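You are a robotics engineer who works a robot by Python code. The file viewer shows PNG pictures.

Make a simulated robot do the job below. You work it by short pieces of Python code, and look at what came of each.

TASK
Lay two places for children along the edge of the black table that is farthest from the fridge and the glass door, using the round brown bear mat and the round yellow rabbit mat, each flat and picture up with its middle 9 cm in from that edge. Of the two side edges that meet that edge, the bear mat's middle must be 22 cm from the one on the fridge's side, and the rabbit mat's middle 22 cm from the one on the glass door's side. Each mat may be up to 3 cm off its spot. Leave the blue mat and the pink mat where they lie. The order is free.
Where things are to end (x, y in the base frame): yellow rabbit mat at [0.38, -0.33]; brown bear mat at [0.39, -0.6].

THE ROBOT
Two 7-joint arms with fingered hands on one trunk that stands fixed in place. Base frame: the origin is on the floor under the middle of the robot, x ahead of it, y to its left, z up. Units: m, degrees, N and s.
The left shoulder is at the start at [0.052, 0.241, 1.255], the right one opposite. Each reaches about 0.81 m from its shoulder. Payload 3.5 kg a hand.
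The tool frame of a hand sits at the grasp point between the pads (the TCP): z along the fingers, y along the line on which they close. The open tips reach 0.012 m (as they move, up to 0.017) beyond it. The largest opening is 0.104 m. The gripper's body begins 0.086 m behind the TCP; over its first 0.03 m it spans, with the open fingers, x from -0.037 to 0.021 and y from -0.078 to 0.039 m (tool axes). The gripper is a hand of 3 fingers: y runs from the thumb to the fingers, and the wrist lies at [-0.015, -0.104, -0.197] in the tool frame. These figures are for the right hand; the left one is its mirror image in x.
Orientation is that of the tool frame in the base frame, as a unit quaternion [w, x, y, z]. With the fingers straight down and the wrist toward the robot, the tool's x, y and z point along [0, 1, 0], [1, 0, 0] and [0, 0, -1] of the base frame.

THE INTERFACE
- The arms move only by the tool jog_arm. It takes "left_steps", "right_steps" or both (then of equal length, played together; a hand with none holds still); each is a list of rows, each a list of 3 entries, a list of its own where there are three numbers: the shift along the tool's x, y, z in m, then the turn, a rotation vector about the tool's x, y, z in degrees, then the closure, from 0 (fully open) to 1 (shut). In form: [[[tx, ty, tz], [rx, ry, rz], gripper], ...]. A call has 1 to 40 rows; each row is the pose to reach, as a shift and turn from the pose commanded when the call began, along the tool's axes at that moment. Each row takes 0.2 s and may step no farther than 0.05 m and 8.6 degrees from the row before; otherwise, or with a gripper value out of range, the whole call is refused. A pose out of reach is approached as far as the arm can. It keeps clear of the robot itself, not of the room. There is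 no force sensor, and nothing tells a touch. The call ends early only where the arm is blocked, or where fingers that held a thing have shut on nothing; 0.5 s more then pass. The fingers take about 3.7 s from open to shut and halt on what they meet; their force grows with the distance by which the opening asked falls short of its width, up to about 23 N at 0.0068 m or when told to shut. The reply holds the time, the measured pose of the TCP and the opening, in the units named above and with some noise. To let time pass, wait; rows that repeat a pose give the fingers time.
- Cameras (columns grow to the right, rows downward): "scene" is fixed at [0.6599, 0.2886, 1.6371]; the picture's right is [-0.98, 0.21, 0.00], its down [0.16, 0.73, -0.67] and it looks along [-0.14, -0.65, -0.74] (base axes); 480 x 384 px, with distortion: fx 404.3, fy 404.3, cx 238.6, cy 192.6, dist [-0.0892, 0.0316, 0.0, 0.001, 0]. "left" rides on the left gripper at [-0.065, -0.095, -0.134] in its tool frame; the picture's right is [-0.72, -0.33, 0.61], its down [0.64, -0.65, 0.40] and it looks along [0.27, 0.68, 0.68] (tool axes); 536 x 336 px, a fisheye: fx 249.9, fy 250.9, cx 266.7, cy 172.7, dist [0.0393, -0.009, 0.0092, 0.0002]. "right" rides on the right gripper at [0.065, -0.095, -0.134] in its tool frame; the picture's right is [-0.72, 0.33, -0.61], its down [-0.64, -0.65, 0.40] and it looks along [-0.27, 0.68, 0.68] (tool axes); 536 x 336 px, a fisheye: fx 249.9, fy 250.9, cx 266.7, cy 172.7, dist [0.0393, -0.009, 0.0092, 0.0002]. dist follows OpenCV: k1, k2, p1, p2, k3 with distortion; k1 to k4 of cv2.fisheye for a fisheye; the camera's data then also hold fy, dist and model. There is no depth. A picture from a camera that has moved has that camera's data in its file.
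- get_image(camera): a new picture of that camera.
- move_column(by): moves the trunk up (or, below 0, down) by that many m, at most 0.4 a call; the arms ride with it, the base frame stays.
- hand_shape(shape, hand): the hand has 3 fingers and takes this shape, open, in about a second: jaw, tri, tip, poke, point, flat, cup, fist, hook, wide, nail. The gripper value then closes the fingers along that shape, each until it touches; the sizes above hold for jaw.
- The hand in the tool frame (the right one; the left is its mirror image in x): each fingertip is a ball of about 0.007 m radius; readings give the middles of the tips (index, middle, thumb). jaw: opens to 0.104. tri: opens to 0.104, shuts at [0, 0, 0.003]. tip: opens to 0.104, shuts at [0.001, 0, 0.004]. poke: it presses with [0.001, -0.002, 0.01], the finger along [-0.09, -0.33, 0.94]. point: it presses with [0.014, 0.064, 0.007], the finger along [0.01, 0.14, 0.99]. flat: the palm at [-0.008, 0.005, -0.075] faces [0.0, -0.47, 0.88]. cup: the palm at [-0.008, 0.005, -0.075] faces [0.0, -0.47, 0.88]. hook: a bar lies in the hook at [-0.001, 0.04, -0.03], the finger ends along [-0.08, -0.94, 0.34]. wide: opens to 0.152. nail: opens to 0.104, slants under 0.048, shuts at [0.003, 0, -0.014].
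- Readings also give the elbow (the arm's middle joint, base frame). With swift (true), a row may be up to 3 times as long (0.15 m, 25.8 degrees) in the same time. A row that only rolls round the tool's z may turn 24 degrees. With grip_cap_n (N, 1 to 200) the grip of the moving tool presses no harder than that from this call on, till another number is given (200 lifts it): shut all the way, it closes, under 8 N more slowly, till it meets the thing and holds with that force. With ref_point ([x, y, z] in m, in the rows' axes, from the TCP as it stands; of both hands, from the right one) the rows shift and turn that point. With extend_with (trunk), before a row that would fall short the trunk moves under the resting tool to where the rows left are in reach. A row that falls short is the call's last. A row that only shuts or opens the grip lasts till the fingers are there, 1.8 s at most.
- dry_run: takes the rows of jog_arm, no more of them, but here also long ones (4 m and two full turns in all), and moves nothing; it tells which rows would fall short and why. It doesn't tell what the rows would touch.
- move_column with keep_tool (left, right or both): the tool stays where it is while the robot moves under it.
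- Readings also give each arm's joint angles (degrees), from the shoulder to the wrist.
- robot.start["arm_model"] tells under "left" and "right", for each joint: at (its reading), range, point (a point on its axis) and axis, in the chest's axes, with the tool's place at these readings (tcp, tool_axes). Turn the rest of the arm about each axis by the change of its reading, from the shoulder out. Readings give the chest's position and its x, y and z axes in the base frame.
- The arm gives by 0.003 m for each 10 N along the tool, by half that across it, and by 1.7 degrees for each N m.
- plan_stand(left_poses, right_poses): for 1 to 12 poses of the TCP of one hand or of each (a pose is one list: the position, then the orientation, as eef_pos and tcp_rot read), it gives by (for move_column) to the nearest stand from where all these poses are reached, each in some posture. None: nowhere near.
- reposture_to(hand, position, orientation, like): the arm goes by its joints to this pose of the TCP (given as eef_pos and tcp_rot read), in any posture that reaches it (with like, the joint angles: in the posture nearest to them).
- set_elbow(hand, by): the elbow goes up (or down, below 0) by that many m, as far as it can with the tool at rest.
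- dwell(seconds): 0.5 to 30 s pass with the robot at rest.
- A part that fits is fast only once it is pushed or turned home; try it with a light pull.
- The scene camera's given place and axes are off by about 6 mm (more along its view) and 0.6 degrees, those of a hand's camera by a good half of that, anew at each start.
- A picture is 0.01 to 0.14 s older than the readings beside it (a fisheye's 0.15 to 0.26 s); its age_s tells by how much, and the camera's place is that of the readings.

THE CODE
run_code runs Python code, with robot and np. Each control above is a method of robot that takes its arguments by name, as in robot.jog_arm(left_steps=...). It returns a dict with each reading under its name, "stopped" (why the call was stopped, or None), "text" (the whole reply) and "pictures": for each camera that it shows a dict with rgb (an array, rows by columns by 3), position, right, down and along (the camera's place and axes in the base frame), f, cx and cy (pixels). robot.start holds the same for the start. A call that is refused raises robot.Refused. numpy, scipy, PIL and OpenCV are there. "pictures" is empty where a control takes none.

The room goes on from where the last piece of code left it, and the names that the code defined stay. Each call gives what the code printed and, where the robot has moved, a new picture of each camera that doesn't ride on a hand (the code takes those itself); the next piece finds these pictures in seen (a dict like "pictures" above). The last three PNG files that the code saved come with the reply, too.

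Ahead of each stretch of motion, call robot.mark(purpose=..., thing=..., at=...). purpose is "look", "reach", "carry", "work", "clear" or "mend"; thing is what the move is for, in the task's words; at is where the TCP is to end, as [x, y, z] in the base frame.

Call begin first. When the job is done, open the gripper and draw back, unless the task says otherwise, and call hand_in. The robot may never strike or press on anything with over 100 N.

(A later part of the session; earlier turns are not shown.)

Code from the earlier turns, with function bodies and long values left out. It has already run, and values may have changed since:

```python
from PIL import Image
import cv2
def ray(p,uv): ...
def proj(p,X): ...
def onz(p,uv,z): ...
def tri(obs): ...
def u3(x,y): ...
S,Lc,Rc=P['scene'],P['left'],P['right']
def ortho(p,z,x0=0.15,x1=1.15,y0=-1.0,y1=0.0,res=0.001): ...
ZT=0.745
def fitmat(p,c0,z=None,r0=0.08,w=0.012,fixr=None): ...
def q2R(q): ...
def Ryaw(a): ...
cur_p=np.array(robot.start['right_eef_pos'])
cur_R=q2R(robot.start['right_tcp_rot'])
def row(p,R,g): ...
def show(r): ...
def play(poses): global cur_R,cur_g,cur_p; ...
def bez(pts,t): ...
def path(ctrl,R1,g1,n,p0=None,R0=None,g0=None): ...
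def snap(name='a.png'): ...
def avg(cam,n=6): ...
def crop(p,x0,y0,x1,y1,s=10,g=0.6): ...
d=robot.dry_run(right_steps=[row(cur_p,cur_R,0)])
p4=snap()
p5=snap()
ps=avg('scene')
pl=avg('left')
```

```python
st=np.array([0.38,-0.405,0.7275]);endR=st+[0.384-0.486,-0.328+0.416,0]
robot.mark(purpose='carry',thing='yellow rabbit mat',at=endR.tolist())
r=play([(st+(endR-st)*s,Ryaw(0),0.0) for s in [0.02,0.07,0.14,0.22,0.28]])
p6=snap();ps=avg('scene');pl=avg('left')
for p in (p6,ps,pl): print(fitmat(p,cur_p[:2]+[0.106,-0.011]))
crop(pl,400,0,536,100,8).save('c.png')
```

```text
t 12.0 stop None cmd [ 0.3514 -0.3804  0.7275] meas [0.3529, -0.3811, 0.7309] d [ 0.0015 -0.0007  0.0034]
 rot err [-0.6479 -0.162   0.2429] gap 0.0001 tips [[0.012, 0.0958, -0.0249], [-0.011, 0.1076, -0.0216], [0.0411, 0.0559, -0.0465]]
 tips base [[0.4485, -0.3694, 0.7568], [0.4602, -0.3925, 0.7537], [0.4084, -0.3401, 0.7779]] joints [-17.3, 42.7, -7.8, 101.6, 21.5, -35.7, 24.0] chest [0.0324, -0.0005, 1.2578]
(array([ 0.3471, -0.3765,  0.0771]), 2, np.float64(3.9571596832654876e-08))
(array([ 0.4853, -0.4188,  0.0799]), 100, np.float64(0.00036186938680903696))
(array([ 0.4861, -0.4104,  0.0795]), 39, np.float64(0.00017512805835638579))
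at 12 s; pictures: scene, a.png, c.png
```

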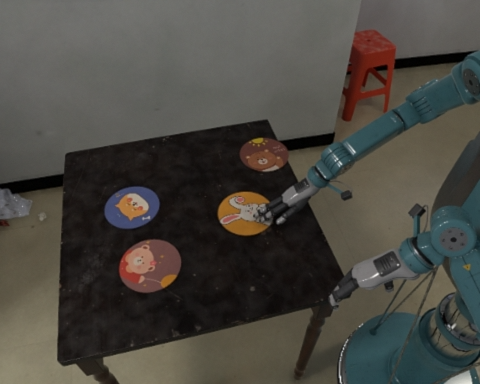

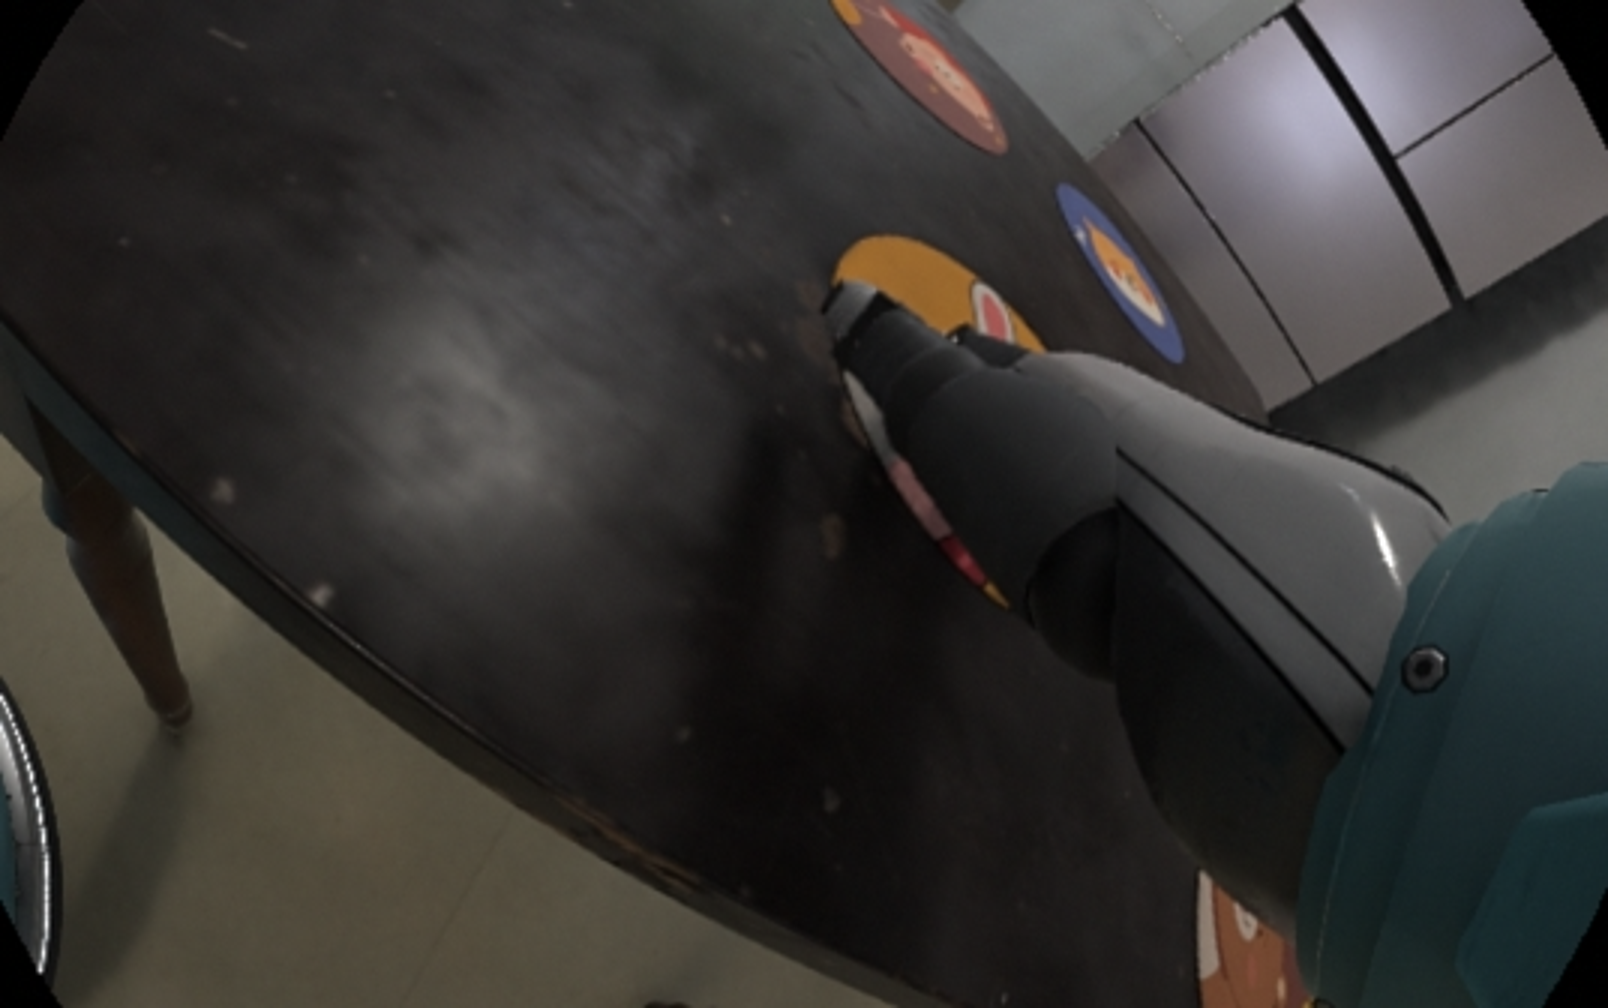

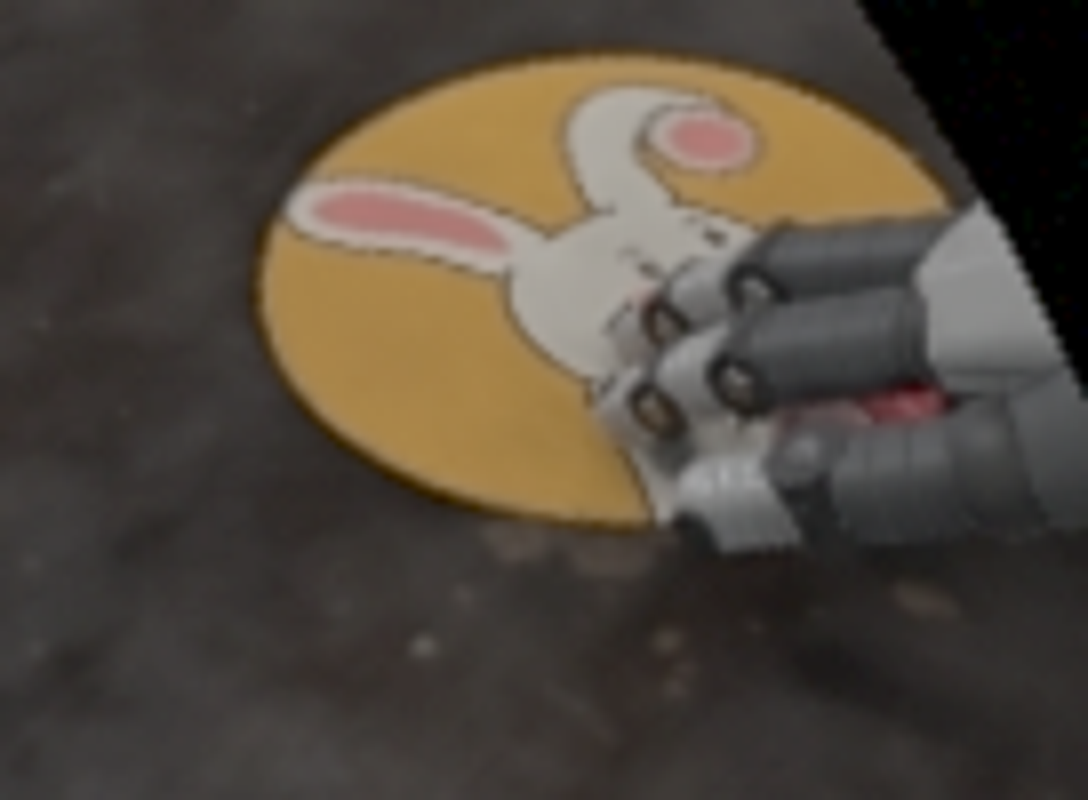

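```python
cR=np.array([0.486,-0.416]);gR=np.array([0.384,-0.328]);u=(gR-cR)/np.linalg.norm(gR-cR)
yawR=np.degrees(np.arctan2(-u[0],u[1]));sR=cR-0.092*u;eR=gR-0.074*u
print(u,yawR,sR,eR)
d=robot.dry_run(right_steps=[row([*sR,0.795],Ryaw(yawR),0),row([*sR,0.755],Ryaw(yawR),0),row([*eR,0.755],Ryaw(yawR),0),row([*eR,0.79],Ryaw(yawR),0),row([0.35,-0.74,0.79],Ryaw(-12),0),row([0.35,-0.74,0.755],Ryaw(-12),0)]);print(d['text'])
if d['text'].startswith('every'):
    robot.mark(purpose='mend',thing='yellow rabbit mat',at=[*sR,0.795])
    r=play(path([[0.36,-0.385,0.80],[0.50,-0.46,0.81],[*sR,0.795]],Ryaw(yawR),0.0,11))
    r=robot.hand_shape(shape='jaw',hand='right');show(r)
    robot.mark(purpose='reach',thing='yellow rabbit mat',at=[*sR,0.756])
    r=play(path([[*sR,0.765]],Ryaw(yawR),0.3,8))
    p7=snap();print(fitmat(p7,cR))
```

```text
[-0.7572  0.6532] 49.21417852273405 [ 0.5557 -0.4761] [ 0.44   -0.3763]
right hand would fall short: row 1, 2, 3, 5, 6 (row 1: the arm is stretched; short by 0.025 m and 5.0 degrees; the last pose is in reach with the trunk moved by -0.15 m; with extend_with the robot looks for a place from which the rows are in reach)
right fingertips at the last pose, as now bent (base frame): [[0.446, -0.748, 0.78], [0.453, -0.773, 0.777], [0.413, -0.711, 0.802]]
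at 12 s; pictures: scene
```

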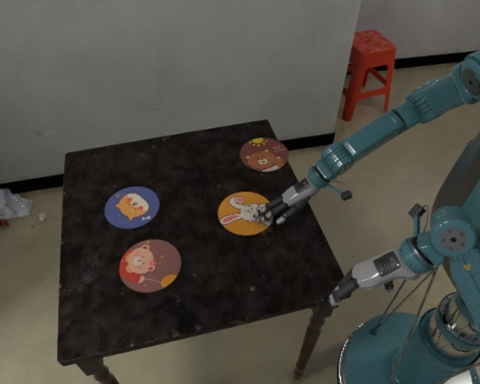

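```python
def R2q(R): x=R.as_quat();return [float(x[3]),float(x[0]),float(x[1]),float(x[2])]
def pose(xy,z,yaw): return [float(xy[0]),float(xy[1]),z]+R2q(Ryaw(yaw))
print(robot.plan_stand(right_poses=[pose(sR,.795,yawR),pose(sR,.755,yawR),pose(eR,.755,yawR),pose([0.35,-0.74],.755,-12),pose([0.35,-0.74],.79,-12),pose([0.375,-0.67],.755,-12)])['text'])
print(robot.plan_stand(right_poses=[pose(sR,.795,yawR),pose(sR,.755,yawR),pose(eR,.755,yawR)])['text'])
print(robot.plan_stand(right_poses=[pose([0.35,-0.74],.755,-12),pose([0.35,-0.74],.79,-12),pose([0.375,-0.67],.755,-12)])['text'])
ps=avg('scene');print(fitmat(ps,(0.371,-0.645),0.7465))
o=ortho(ps,0.745,0.25,0.6,-0.9,-0.5,0.0004);o=np.clip((o/255.)**0.6*255,0,255).astype(np.uint8).copy()
for g in range(0,1001,125):
    cv2.line(o,(g,0),(g,1000),(0,160,0),1);cv2.line(o,(0,g),(1000,g),(0,160,0),1)
    cv2.putText(o,'y%.2f'%(-.5-g*.0004),(g+2,12),0,0.4,(255,255,0));cv2.putText(o,'x%.2f'%(.6-g*.0004),(2,g-2),0,0.4,(255,255,0))
Image.fromarray(o).save('a.png')
print('wall foot',onz(S,[u3(100,570),u3(950,438),u3(1000,430)],0))
```

```text
by: -0.3
by: -0.3
by: -0.3
(array([ 0.3719, -0.6439,  0.0799]), 105, np.float64(0.0005302086354044))
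wall foot [[ 1.4684 -1.4191  0.    ]
 [-0.2012 -1.4262  0.    ]
 [-0.3108 -1.4282  0.    ]]
at 12 s; pictures: scene, a.png
```

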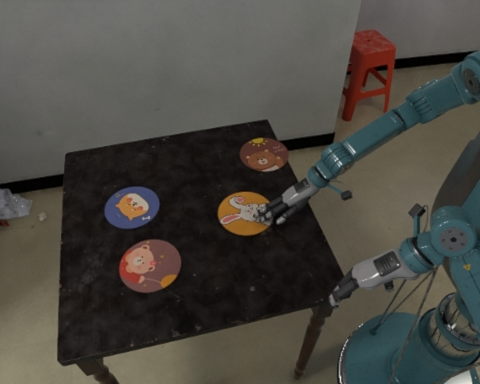

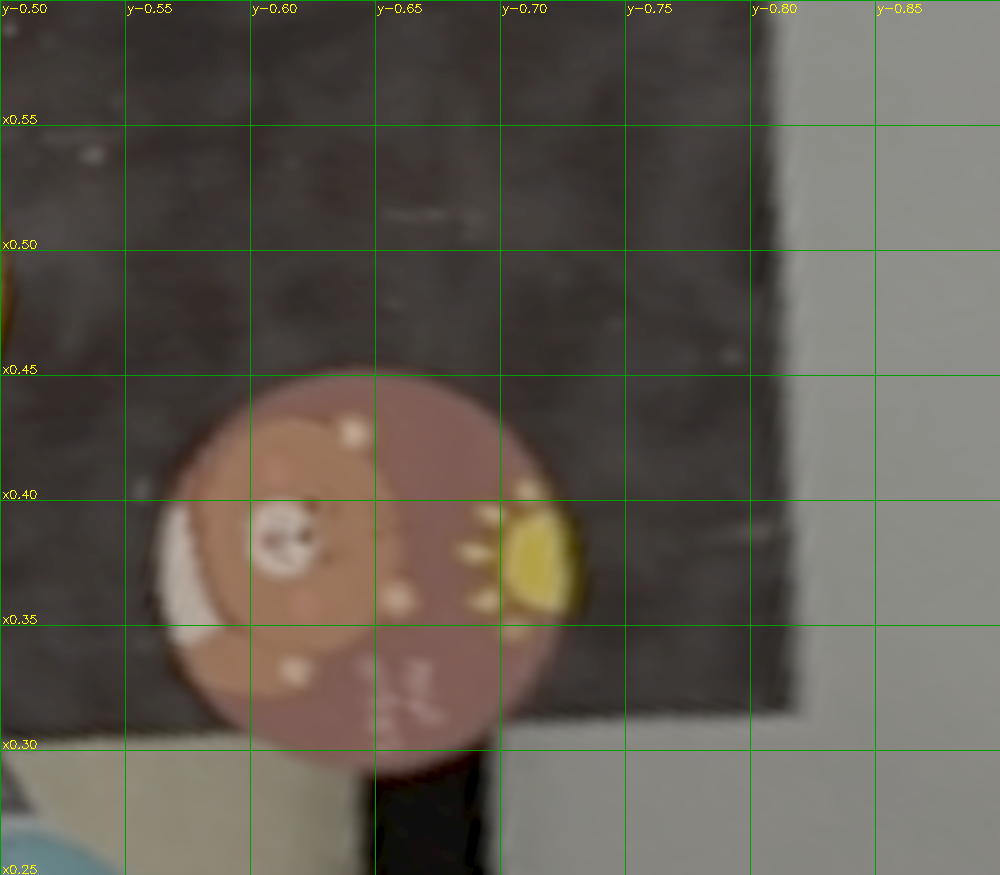

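```python
yawR=38;nR=Ryaw(yawR).apply([1,0,0])[:2]
sR=cR-0.078*nR-0.014*u;eR=gR-0.074*nR;print(sR,eR)
mid=[0.485,-0.455,0.80]
d=robot.dry_run(right_steps=[row(mid,Ryaw(28),0)]);print(d['text'])
if d['text'].startswith('every'):
    robot.mark(purpose='mend',thing='yellow rabbit mat',at=mid)
    r=play(path([[0.355,-0.382,0.795],mid],Ryaw(28),0.0,8))
    r=robot.hand_shape(shape='jaw',hand='right')
    r=robot.move_column(by=-0.15,keep_tool='right');print(r['text']);show(r)
```

```text
[ 0.5446 -0.4866] [ 0.4296 -0.3863]
every row is in reach
right fingertips at the last pose, as now bent (base frame): [[0.564, -0.399, 0.825], [0.585, -0.414, 0.822], [0.515, -0.392, 0.847]]
t 14.0 stop None cmd [ 0.485 -0.455  0.8  ] meas [0.4859, -0.4549, 0.8028] d [0.0009 0.0001 0.0028]
 rot err [-0.1176  0.4718  0.0061] gap 0.0001 tips [[0.012, 0.0958, -0.0249], [-0.0109, 0.106, -0.0192], [0.0411, 0.0559, -0.0465]]
 tips base [[0.5649, -0.3995, 0.828], [0.5847, -0.4149, 0.8221], [0.5161, -0.3928, 0.8498]] joints [25.7, 55.2, -30.3, 67.3, 88.3, -44.0, -45.6] chest [0.0326, -0.0007, 1.2577]
time: 17.8
left_eef_pos: [0.3488, -0.0208, 0.7545]
left_tcp_rot: [-0.031, 0.706, 0.707, -0.028]
left_finger_gap: 0.1035
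left_shape: jaw
left_fingertips: [[-0.0059, 0.0578, 0.004], [0.011, 0.059, 0.0042], [0.0001, -0.0584, 0.0026]]
left_joint angles: [24.3, -0.4, -62.4, 123.0, -20.0, -112.3, 52.8]
left_elbow: [0.1707, 0.2124, 0.8093]
right_eef_pos: [0.4858, -0.4553, 0.8033]
right_tcp_rot: [0.0, 0.516, 0.857, 0.001]
right_finger_gap: 0.0969
right_shape: jaw
right_fingertips: [[0.0056, 0.0572, 0.0033], [-0.0106, 0.0601, 0.0041], [0.0, -0.0588, 0.0004]]
right_joint angles: [17.5, 84.1, -18.8, 98.3, 97.5, -42.4, -25.6]
right_elbow: [0.1294, -0.5391, 1.0648]
trunk travel left (down, up): [-0.201, 0.553]
chest position: [0.08, -0.0006, 1.1061]
chest axes: [[0.9754, 0.0, -0.2204], [0.0, 1.0, 0.0], [0.2204, 0.0, 0.9754]]
t 17.8 stop None cmd [ 0.485 -0.455  0.8  ] meas [0.4858, -0.4553, 0.8033] d [ 0.0008 -0.0003  0.0033]
 rot err [-0.0982  0.059   0.1043] gap 0.0969 tips [[0.0056, 0.0572, 0.0033], [-0.0106, 0.0601, 0.0041], [0.0, -0.0588, 0.0004]]
 tips base [[0.5337, -0.4236, 0.8001], [0.5439, -0.4365, 0.7993], [0.4338, -0.4828, 0.8028]] joints [17.5, 84.1, -18.8, 98.3, 97.5, -42.4, -25.6] chest [0.08, -0.0006, 1.1061]
at 18 s; pictures: scene
```

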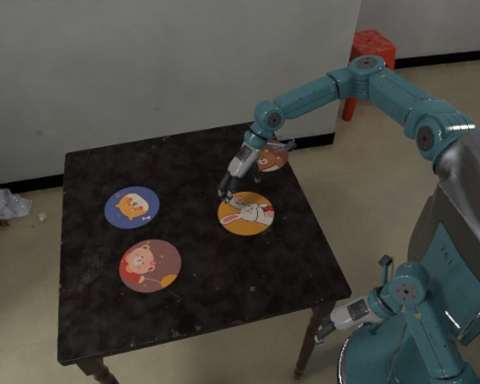

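```python
yawR=45;nR=Ryaw(yawR).apply([1,0,0])[:2]
sR=cR-0.078*nR-0.014*u;eR=gR-0.074*nR;print(sR,eR)
d=robot.dry_run(right_steps=[row([*sR,.79],Ryaw(yawR),0),row([*sR,.75],Ryaw(yawR),0),row([*eR,.75],Ryaw(yawR),0),row([*eR,0.79],Ryaw(yawR),0),row([0.35,-0.74,0.79],Ryaw(-12),0),row([0.35,-0.74,0.75],Ryaw(-12),0)]);print(d['text'])
if d['text'].startswith('every'):
    robot.mark(purpose='reach',thing='yellow rabbit mat',at=[*sR,0.756])
    r=play(path([[*sR,0.797],[*sR,0.762]],Ryaw(yawR),0.3,8))
    p7=snap();print(fitmat(p7,cR,0.7455))
```

```text
[ 0.5518 -0.4803] [ 0.4363 -0.3803]
every row is in reach
right fingertips at the last pose, as now bent (base frame): [[0.408, -0.747, 0.748], [0.408, -0.763, 0.747], [0.293, -0.729, 0.75]]
t 21.9 stop None cmd [ 0.5518 -0.4803  0.762 ] meas [0.5526, -0.4812, 0.7636] d [ 0.0008 -0.0009  0.0016]
 rot err [0.0438 0.1058 0.134 ] gap 0.0708 tips [[0.0063, 0.0428, 0.0037], [-0.0108, 0.0427, 0.004], [-0.0003, -0.0423, 0.0024]]
 tips base [[0.5785, -0.4465, 0.7599], [0.5905, -0.4587, 0.7595], [0.5228, -0.5113, 0.7612]] joints [48.5, 56.9, -25.3, 61.5, 91.9, -70.3, -61.8] chest [0.0801, -0.0006, 1.1061]
(array([ 0.4844, -0.4165,  0.0792]), 120, np.float64(4.097894617405978e-05))
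at 22 s; pictures: scene, a.png
```

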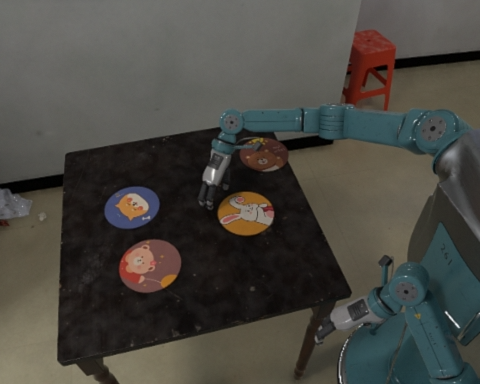

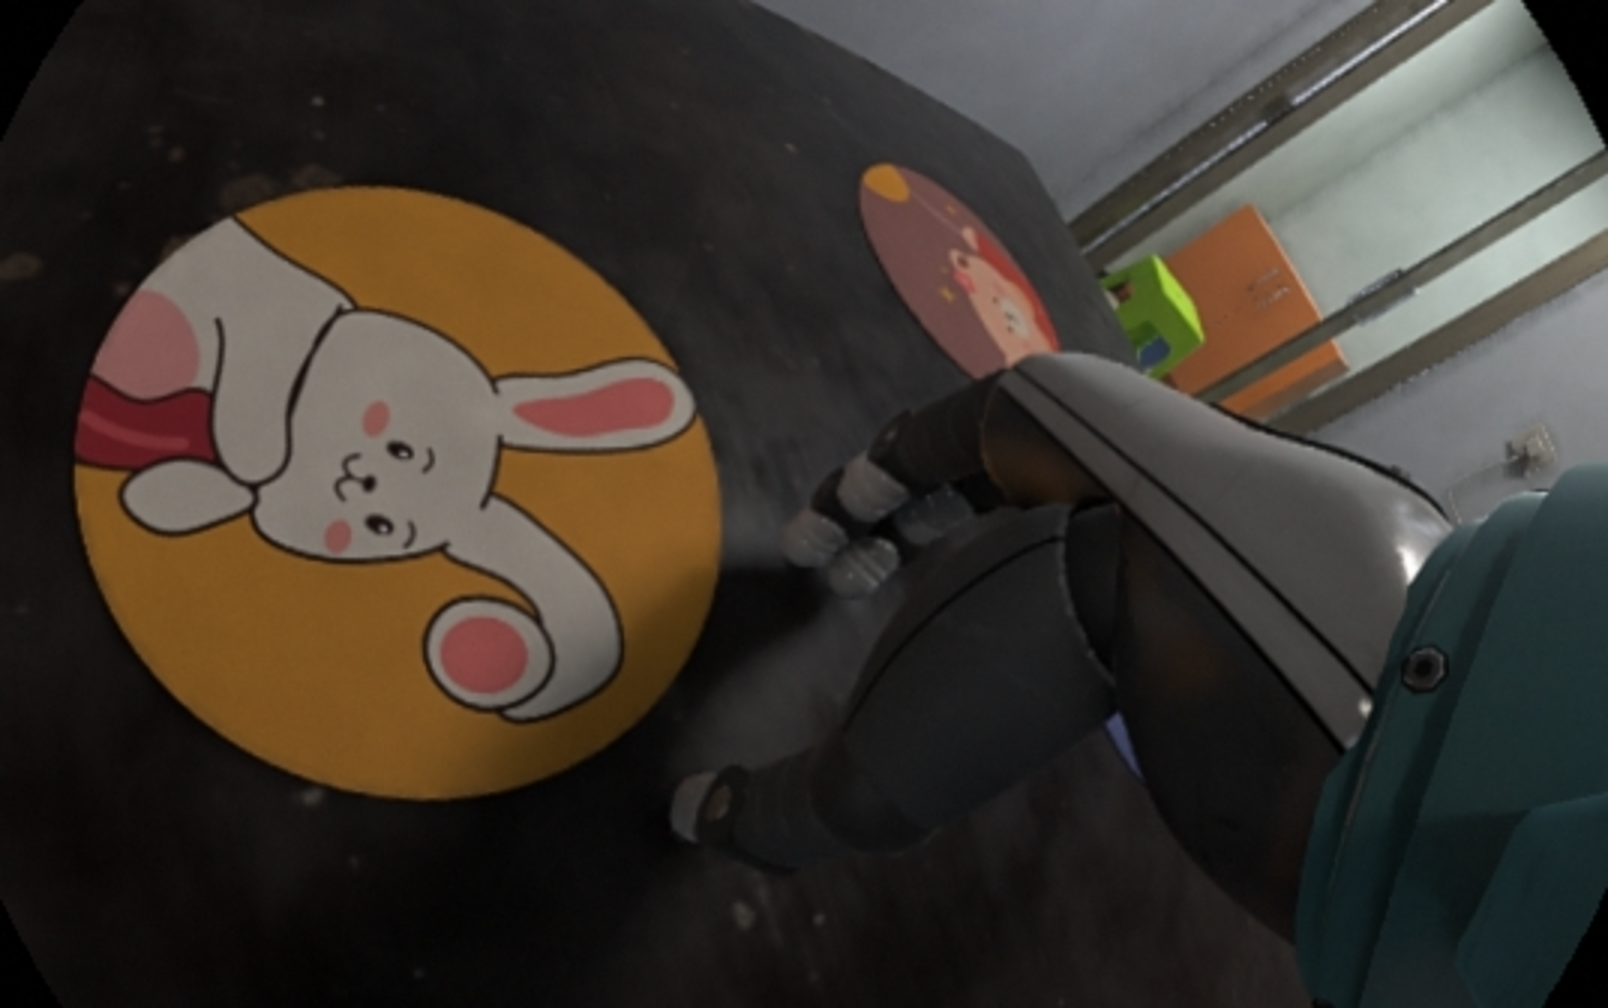

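```python
robot.mark(purpose='reach',thing='yellow rabbit mat',at=[*sR,0.756])
r=play([([*sR,z],Ryaw(yawR),0.3) for z in [0.758,0.755,0.7535]])
```

```text
t 22.9 stop None cmd [ 0.5518 -0.4803  0.7535] meas [0.5525, -0.4801, 0.7575] d [0.0007 0.0002 0.004 ]
 rot err [-0.3431 -0.2298  0.3895] gap 0.0718 tips [[0.0063, 0.0428, 0.0037], [-0.0105, 0.0423, 0.0035], [-0.0003, -0.0443, 0.0027]]
 tips base [[0.5786, -0.4456, 0.754], [0.59, -0.4579, 0.7543], [0.5212, -0.5114, 0.7545]] joints [47.7, 56.5, -25.1, 61.1, 92.0, -69.4, -62.5] chest [0.0795, -0.0003, 1.1062]
at 23 s; pictures: scene
```

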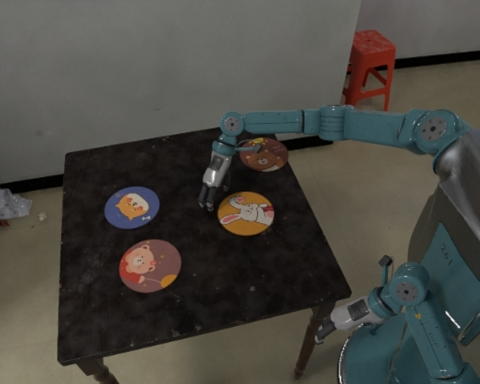

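```python
robot.mark(purpose='work',thing='yellow rabbit mat',at=[*eR,0.757])
r=play([([*(sR+u*s),0.7542],Ryaw(yawR),0.3) for s in [0.003,0.009,0.016,0.023,0.031,0.039,0.044]])
p8=snap();ps=avg('scene')
for p in (p8,ps): print(fitmat(p,cR+0.02*u,0.7455,w=0.02))
```

```text
t 24.7 stop None cmd [ 0.5184 -0.4516  0.7542] meas [0.5219, -0.4533, 0.7575] d [ 0.0035 -0.0017  0.0033]
 rot err [-0.4932 -0.2921  0.4337] gap 0.072 tips [[0.0063, 0.0428, 0.0037], [-0.0102, 0.0437, 0.0034], [-0.0004, -0.0449, 0.0032]]
 tips base [[0.548, -0.4188, 0.7541], [0.5602, -0.4299, 0.7545], [0.4902, -0.4851, 0.7539]] joints [35.2, 63.0, -21.7, 77.6, 94.4, -62.8, -54.0] chest [0.0798, -0.0004, 1.1062]
(array([ 0.4723, -0.4027,  0.0806]), 114, np.float64(0.00020288071825816378))
(array([ 0.4705, -0.4076,  0.0798]), 112, np.float64(0.0002511533949722186))
at 25 s; pictures: scene, a.png
```

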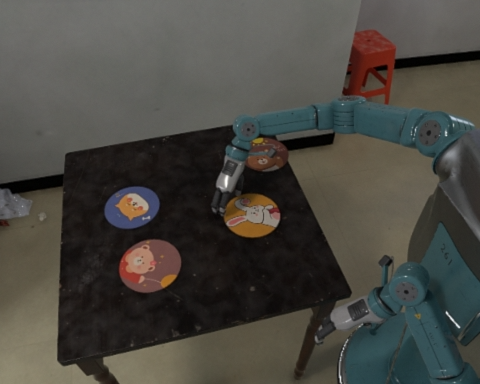

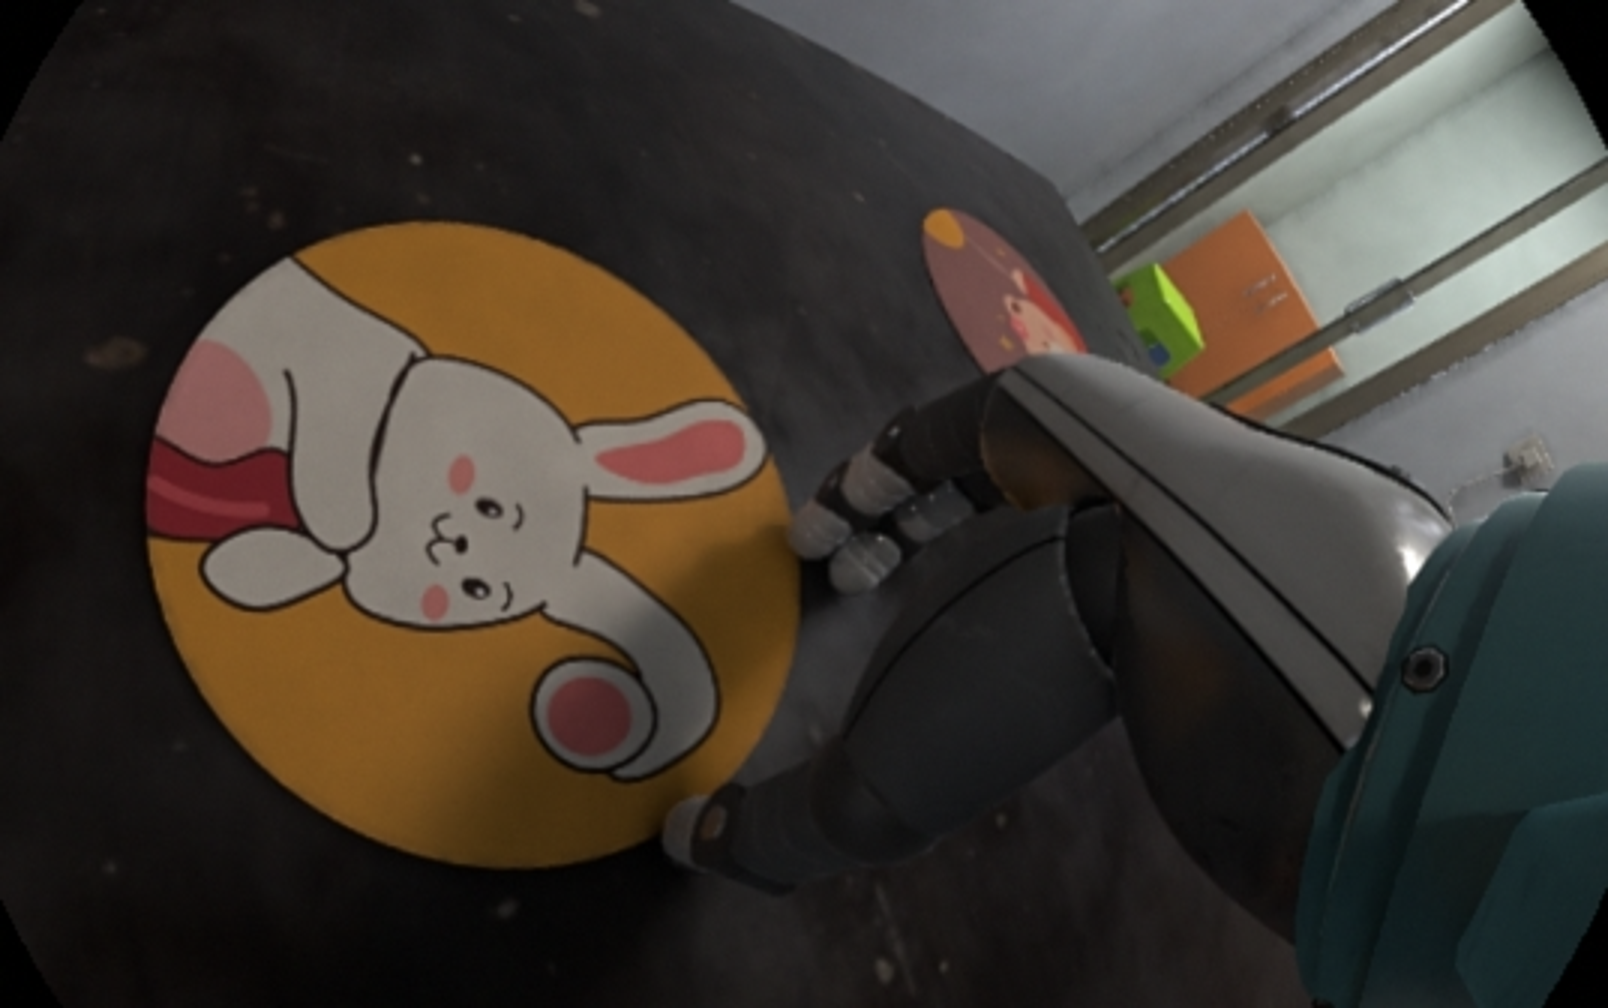

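```python
e=cur_p+[0.384-0.4713,-0.328+0.4048,0.0]
robot.mark(purpose='work',thing='yellow rabbit mat',at=e.tolist())
r=play(path([e],Ryaw(yawR),0.3,14))
p9=snap();ps=avg('scene');pl=avg('left')
for p in (p9,ps): print(fitmat(p,gR,0.7455,w=0.02))
```

```text
t 28.0 stop None cmd [ 0.4311 -0.3748  0.7542] meas [0.4345, -0.3775, 0.7574] d [ 0.0034 -0.0027  0.0032]
 rot err [ 0.062  -0.1498  0.178 ] gap 0.0727 tips [[0.0065, 0.0417, 0.0046], [-0.0107, 0.041, 0.0035], [-0.0006, -0.0435, 0.0028]]
 tips base [[0.4595, -0.3435, 0.7527], [0.4711, -0.3562, 0.7539], [0.4041, -0.4086, 0.7546]] joints [4.6, 82.3, -14.9, 110.0, 95.2, -38.1, -34.6] chest [0.0798, -0.0003, 1.1061]
(array([ 0.3795, -0.3313,  0.0804]), 112, np.float64(0.0003726450349552518))
(array([ 0.3793, -0.3368,  0.0797]), 110, np.float64(0.0005290937357873213))
at 28 s; pictures: scene, a.png
```

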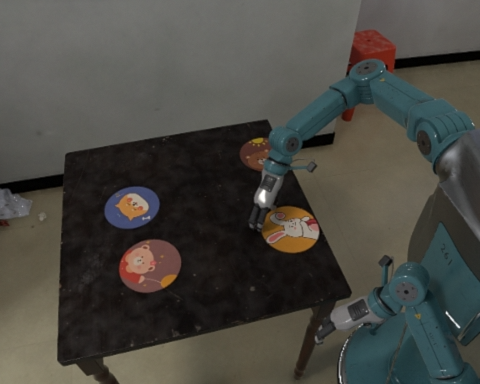

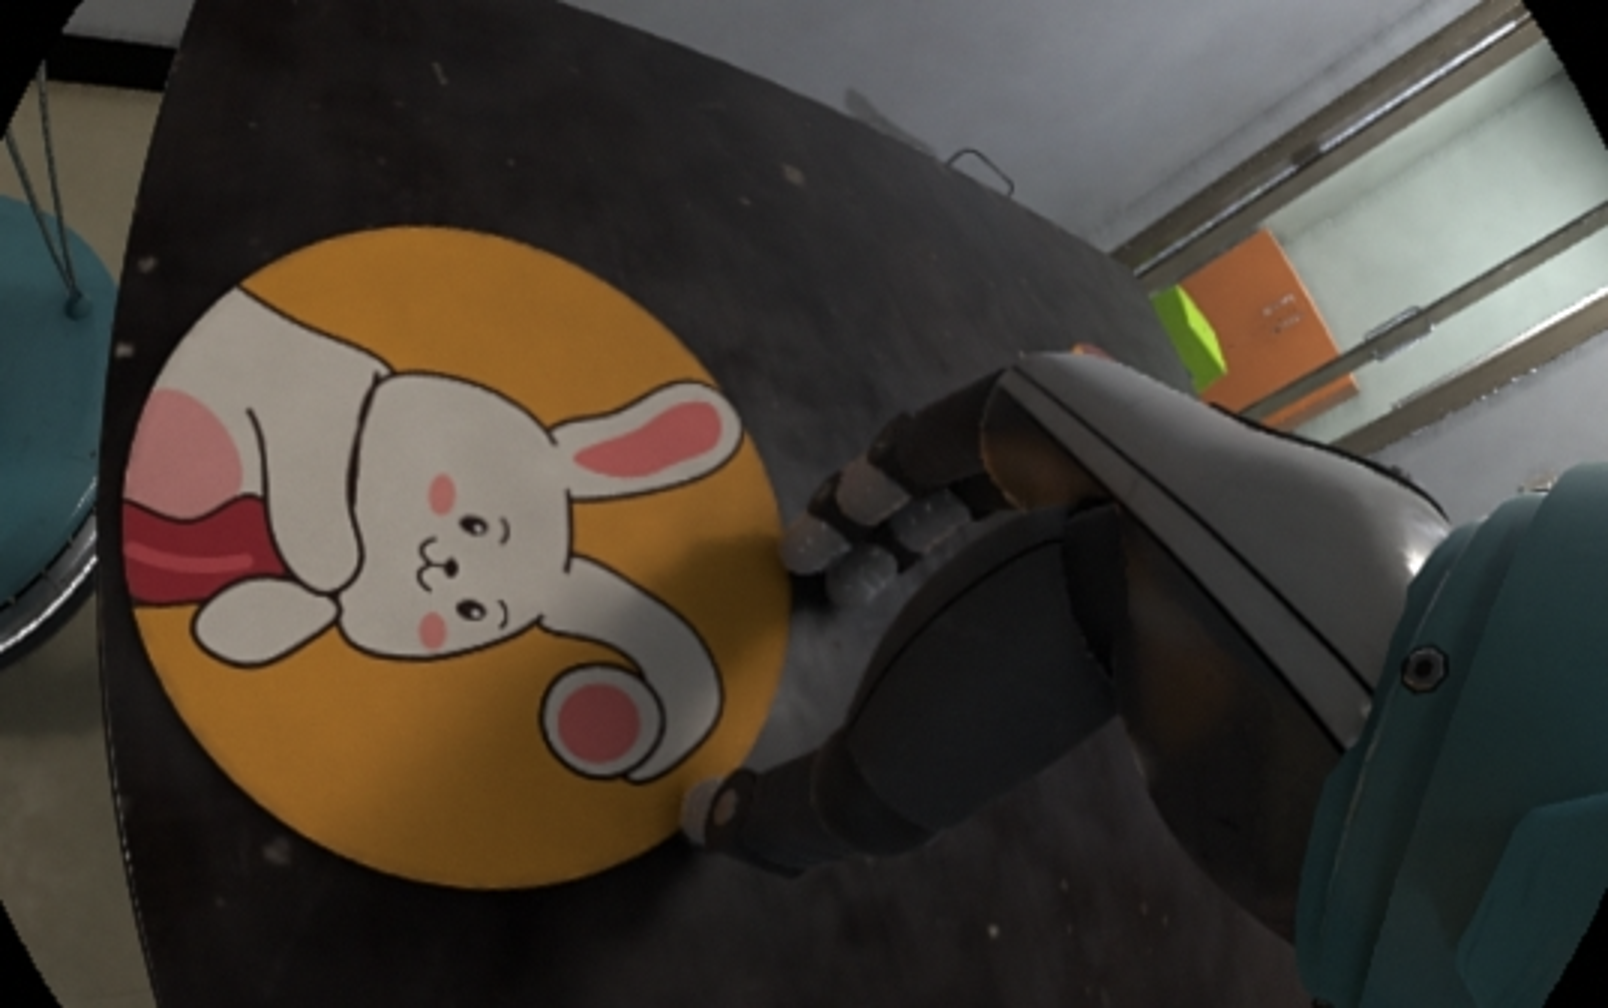

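```python
cB=np.array([0.372,-0.643]);gB=np.array([0.393,-0.597]);yawB=-18.7;sB=np.array([0.3535,-0.732])
ps_=path([[0.449,-0.392,0.80],[0.40,-0.58,0.81],[*sB,0.81],[*sB,0.762]],Ryaw(yawB),0.55,16)
ps_=[(p,R,0.3+0.25*np.clip((i-3)/7,0,1)) for i,(p,R,g) in enumerate(ps_)]
d=robot.dry_run(right_steps=[row(*q) for q in ps_]);print(d['text'])
if d['text'].startswith('every'):
    robot.mark(purpose='reach',thing='brown bear mat',at=[*sB,0.757])
    r=play(ps_)
    p10=snap();ps=avg('scene')
    for p in (p10,ps): print(fitmat(p,cB,0.7455),fitmat(p,gR,0.7455))
```

```text
every row is in reach
right fingertips at the last pose, as now bent (base frame): [[0.396, -0.741, 0.759], [0.39, -0.756, 0.759], [0.314, -0.72, 0.76]]
Traceback (most recent call last):
  File "code22", line 8, in <module>
    r=play(ps_)
  File "code5", line 9, in play
    r=robot.jog_arm(right_steps=[row(*q) for q in poses])
Refused: row 8 steps farther than a row can; nothing moved
at 28 s; pictures: scene
```

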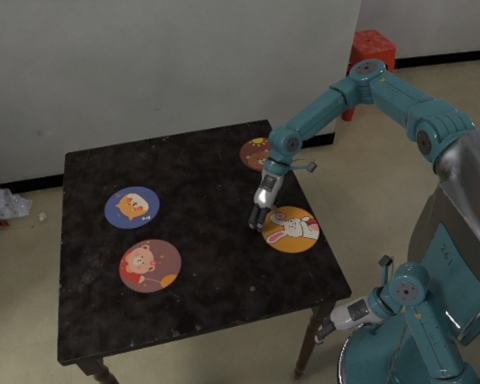

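```python
ps_=path([[0.449,-0.392,0.80],[0.40,-0.58,0.81],[*sB,0.81],[*sB,0.762]],Ryaw(yawB),0.55,19)
ps_=[(p,R,0.3+0.25*np.clip((i-3)/8,0,1)) for i,(p,R,g) in enumerate(ps_)]
robot.mark(purpose='reach',thing='brown bear mat',at=[*sB,0.757])
r=play(ps_)
p10=snap();ps=avg('scene')
for p in (p10,ps): print(fitmat(p,cB,0.7455))
print(fitmat(ps,gR,0.7455))
```

```text
t 32.2 stop None cmd [ 0.3535 -0.732   0.762 ] meas [0.3547, -0.7331, 0.7628] d [ 0.0012 -0.0011  0.0008]
 rot err [-0.2266  0.1194  0.0116] gap 0.0477 tips [[0.0062, 0.031, 0.0042], [-0.0109, 0.0312, 0.0042], [-0.0001, -0.0305, 0.0033]]
 tips base [[0.3861, -0.7372, 0.7587], [0.3808, -0.7534, 0.7587], [0.3258, -0.7234, 0.7594]] joints [56.2, 98.0, -87.7, 66.3, 153.6, -22.6, -51.8] chest [0.0801, -0.0006, 1.106]
(array([ 0.3716, -0.642 ,  0.0798]), 85, np.float64(0.00012711502456878854))
(array([ 0.3716, -0.645 ,  0.08  ]), 106, np.float64(0.00040706650191994764))
(array([ 0.3795, -0.3369,  0.0799]), 120, np.float64(0.0003180572279874033))
at 32 s; pictures: scene, a.png
```

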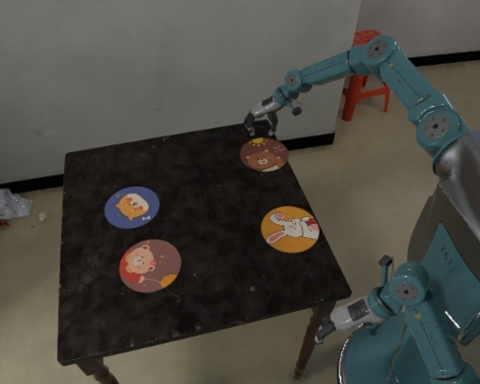

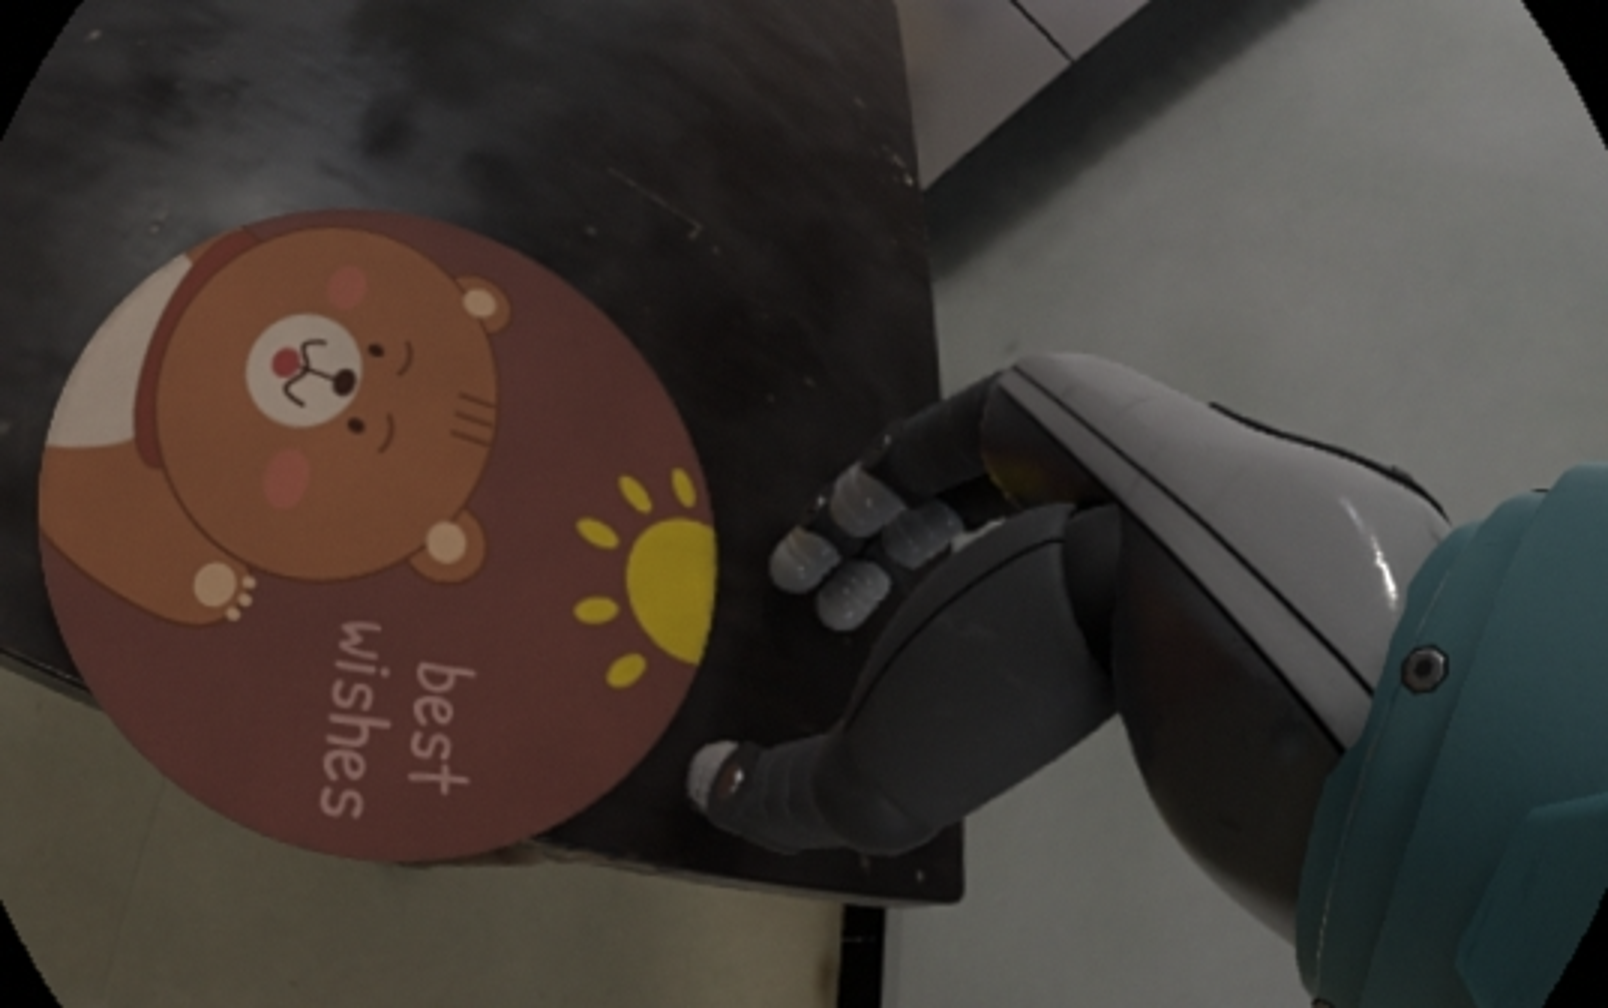

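```python
zB=0.755;eB=[0.377,-0.668,zB]
rows_=[([*sB,z],Ryaw(yawB),0.55) for z in [0.758,0.7555]]
rows2=path([[0.355,-0.712,zB],eB],Ryaw(yawB),0.55,11,p0=[*sB,zB])
d=robot.dry_run(right_steps=[row(*q) for q in rows_+rows2]);print(d['text'])
if d['text'].startswith('every'):
    robot.mark(purpose='work',thing='brown bear mat',at=eB)
    r=play(rows_+rows2)
    p11=snap();ps=avg('scene')
    for p in (p11,ps): print(fitmat(p,gB,0.7455,w=0.02))
```

```text
every row is in reach
right fingertips at the last pose, as now bent (base frame): [[0.409, -0.673, 0.752], [0.404, -0.689, 0.752], [0.349, -0.659, 0.753]]
t 35.2 stop None cmd [ 0.377 -0.668  0.755] meas [0.3768, -0.669, 0.7576] d [-0.0002 -0.001   0.0026]
 rot err [-0.0668  0.0931  0.0116] gap 0.0476 tips [[0.0062, 0.031, 0.0042], [-0.0109, 0.0312, 0.0042], [-0.0001, -0.0305, 0.0033]]
 tips base [[0.4082, -0.6731, 0.7534], [0.4029, -0.6893, 0.7534], [0.3479, -0.6593, 0.7543]] joints [35.6, 102.0, -70.1, 84.2, 130.9, -9.8, -23.4] chest [0.08, -0.0005, 1.106]
(array([ 0.3971, -0.5942,  0.0805]), 112, np.float64(0.00013221372077155957))
(array([ 0.3984, -0.596 ,  0.0797]), 115, np.float64(0.0004724099766985901))
at 35 s; pictures: scene, a.png
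```

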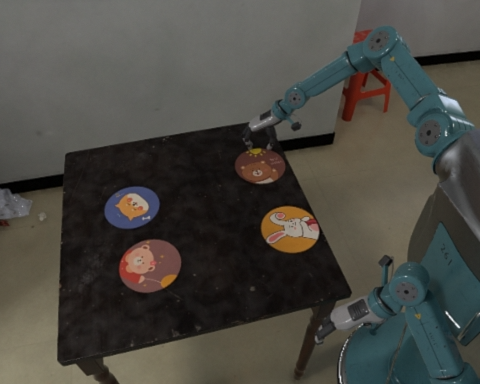

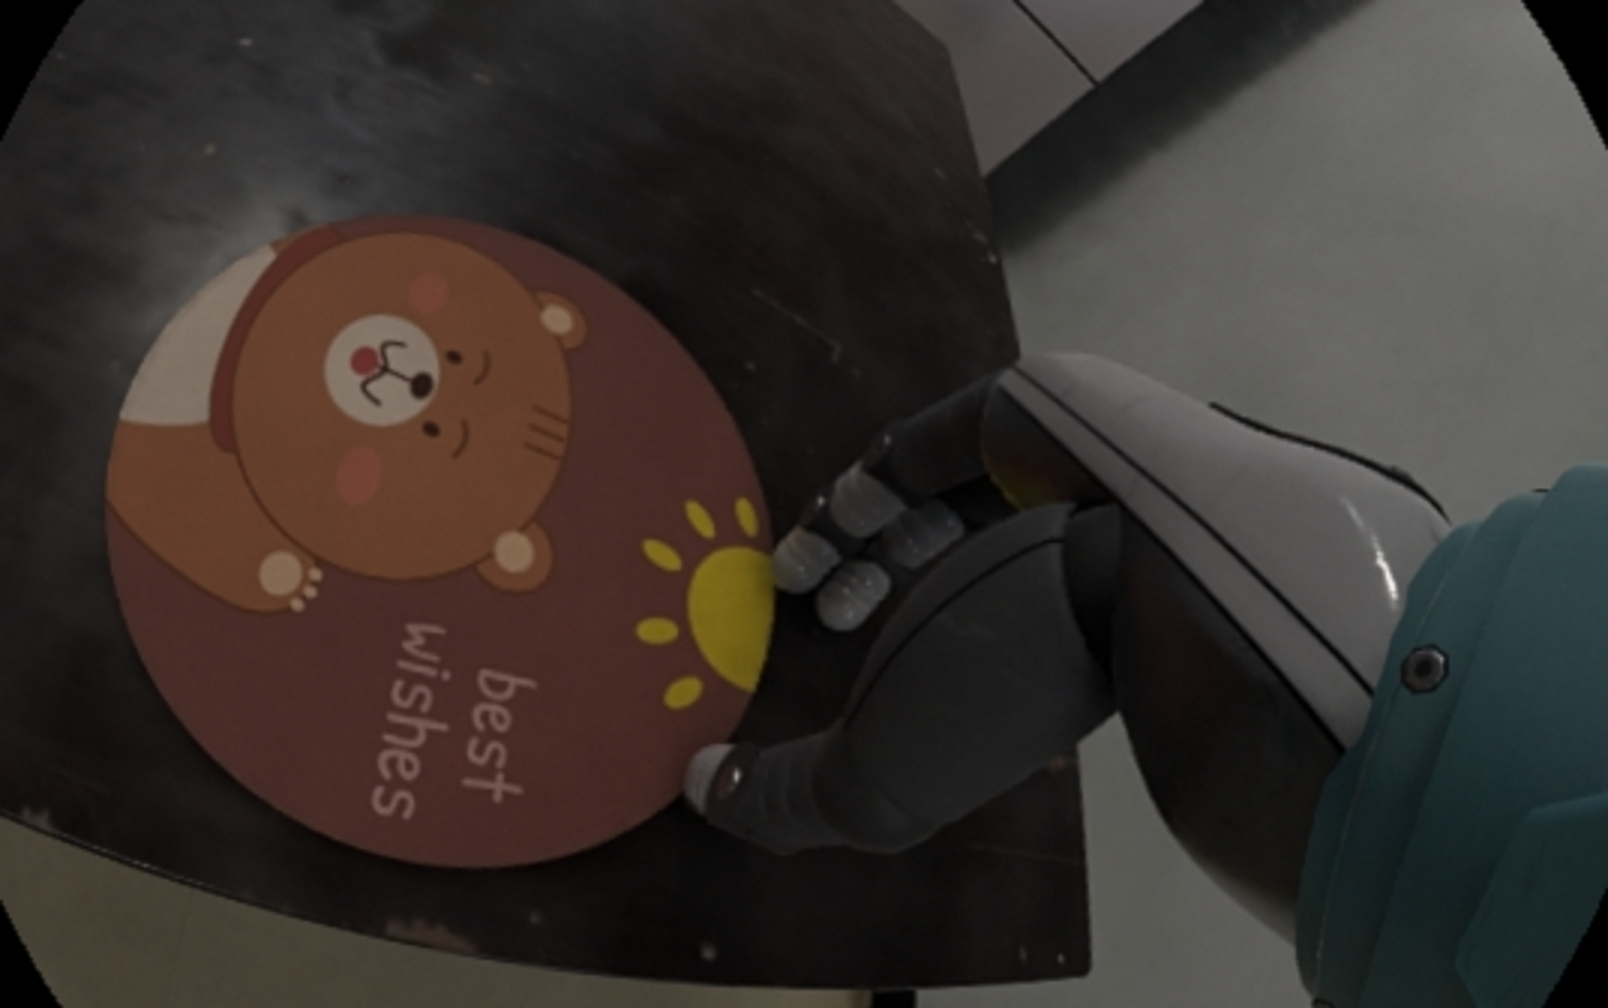

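```python
fin=[0.33,-0.66,0.90]
rows_=path([[0.372,-0.688,0.82],fin],Ryaw(yawB),0.0,10)
d=robot.dry_run(right_steps=[row(*q) for q in rows_]);print(d['text'])
if d['text'].startswith('every'):
    robot.mark(purpose='clear',thing='brown bear mat',at=fin)
    r=play(rows_)
    p12=snap();ps=avg('scene')
    print('bear',fitmat(p12,gB,0.7455),fitmat(ps,gB,0.7455));print('rabbit',fitmat(ps,gR,0.7455));print('pink',fitmat(ps,(0.767,-0.3),0.745))
    A=np.array([0.288,-0.109]);B=np.array([0.315,-0.819]);t=(B-A)/np.linalg.norm(B-A);n=np.array([-t[1],t[0]])
    b=fitmat(ps,gB,0.7455)[0][:2];q=fitmat(ps,gR,0.7455)[0][:2]
    print('bear in',(b-A)@n,'from side',(B-b)@t,'rabbit in',(q-A)@n,'from side',(q-A)@t)
    o=ortho(ps,ZT);o=np.clip((o/255.)**0.7*255,0,255).astype(np.uint8).copy()
    for x,y in [(0.38,-0.33),(0.39,-0.6)]: cv2.circle(o,(int(-y*1000),int((1.15-x)*1000)),30,(0,255,0),1)
    Image.fromarray(o).save('b.png')
```

```text
every row is in reach
right fingertips at the last pose, as now bent (base frame): [[0.362, -0.665, 0.897], [0.357, -0.681, 0.897], [0.302, -0.651, 0.898]]
t 37.5 stop None cmd [ 0.33 -0.66  0.9 ] meas [0.3313, -0.6615, 0.9005] d [ 0.0013 -0.0015  0.0005]
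 rot err [-0.2268  0.1195 -0.0552] gap 0.0961 tips [[0.006, 0.0587, 0.0035], [-0.0112, 0.0586, 0.0044], [-0.0005, -0.06, 0.0004]]
 tips base [[0.3889, -0.6746, 0.8972], [0.3833, -0.6908, 0.8963], [0.2743, -0.6428, 0.8999]] joints [45.8, 124.9, -70.3, 99.0, 134.3, -21.9, -22.6] chest [0.08, -0.0005, 1.106]
bear (array([ 0.3972, -0.5922,  0.0805]), 118, np.float64(7.246475119199874e-05)) (array([ 0.3984, -0.5958,  0.0798]), 120, np.float64(0.0005482275400292072))
rabbit (array([ 0.3795, -0.337 ,  0.0799]), 120, np.float64(0.00034561509985654715))
pink (array([ 0.7652, -0.3021,  0.0798]), 120, np.float64(0.000234349835529786))
bear in 0.09186004487400747 from side 0.2198773150547314 rabbit in 0.0827804038510132 from side 0.23127322982591417
at 38 s; pictures: scene, a.png, b.png
```

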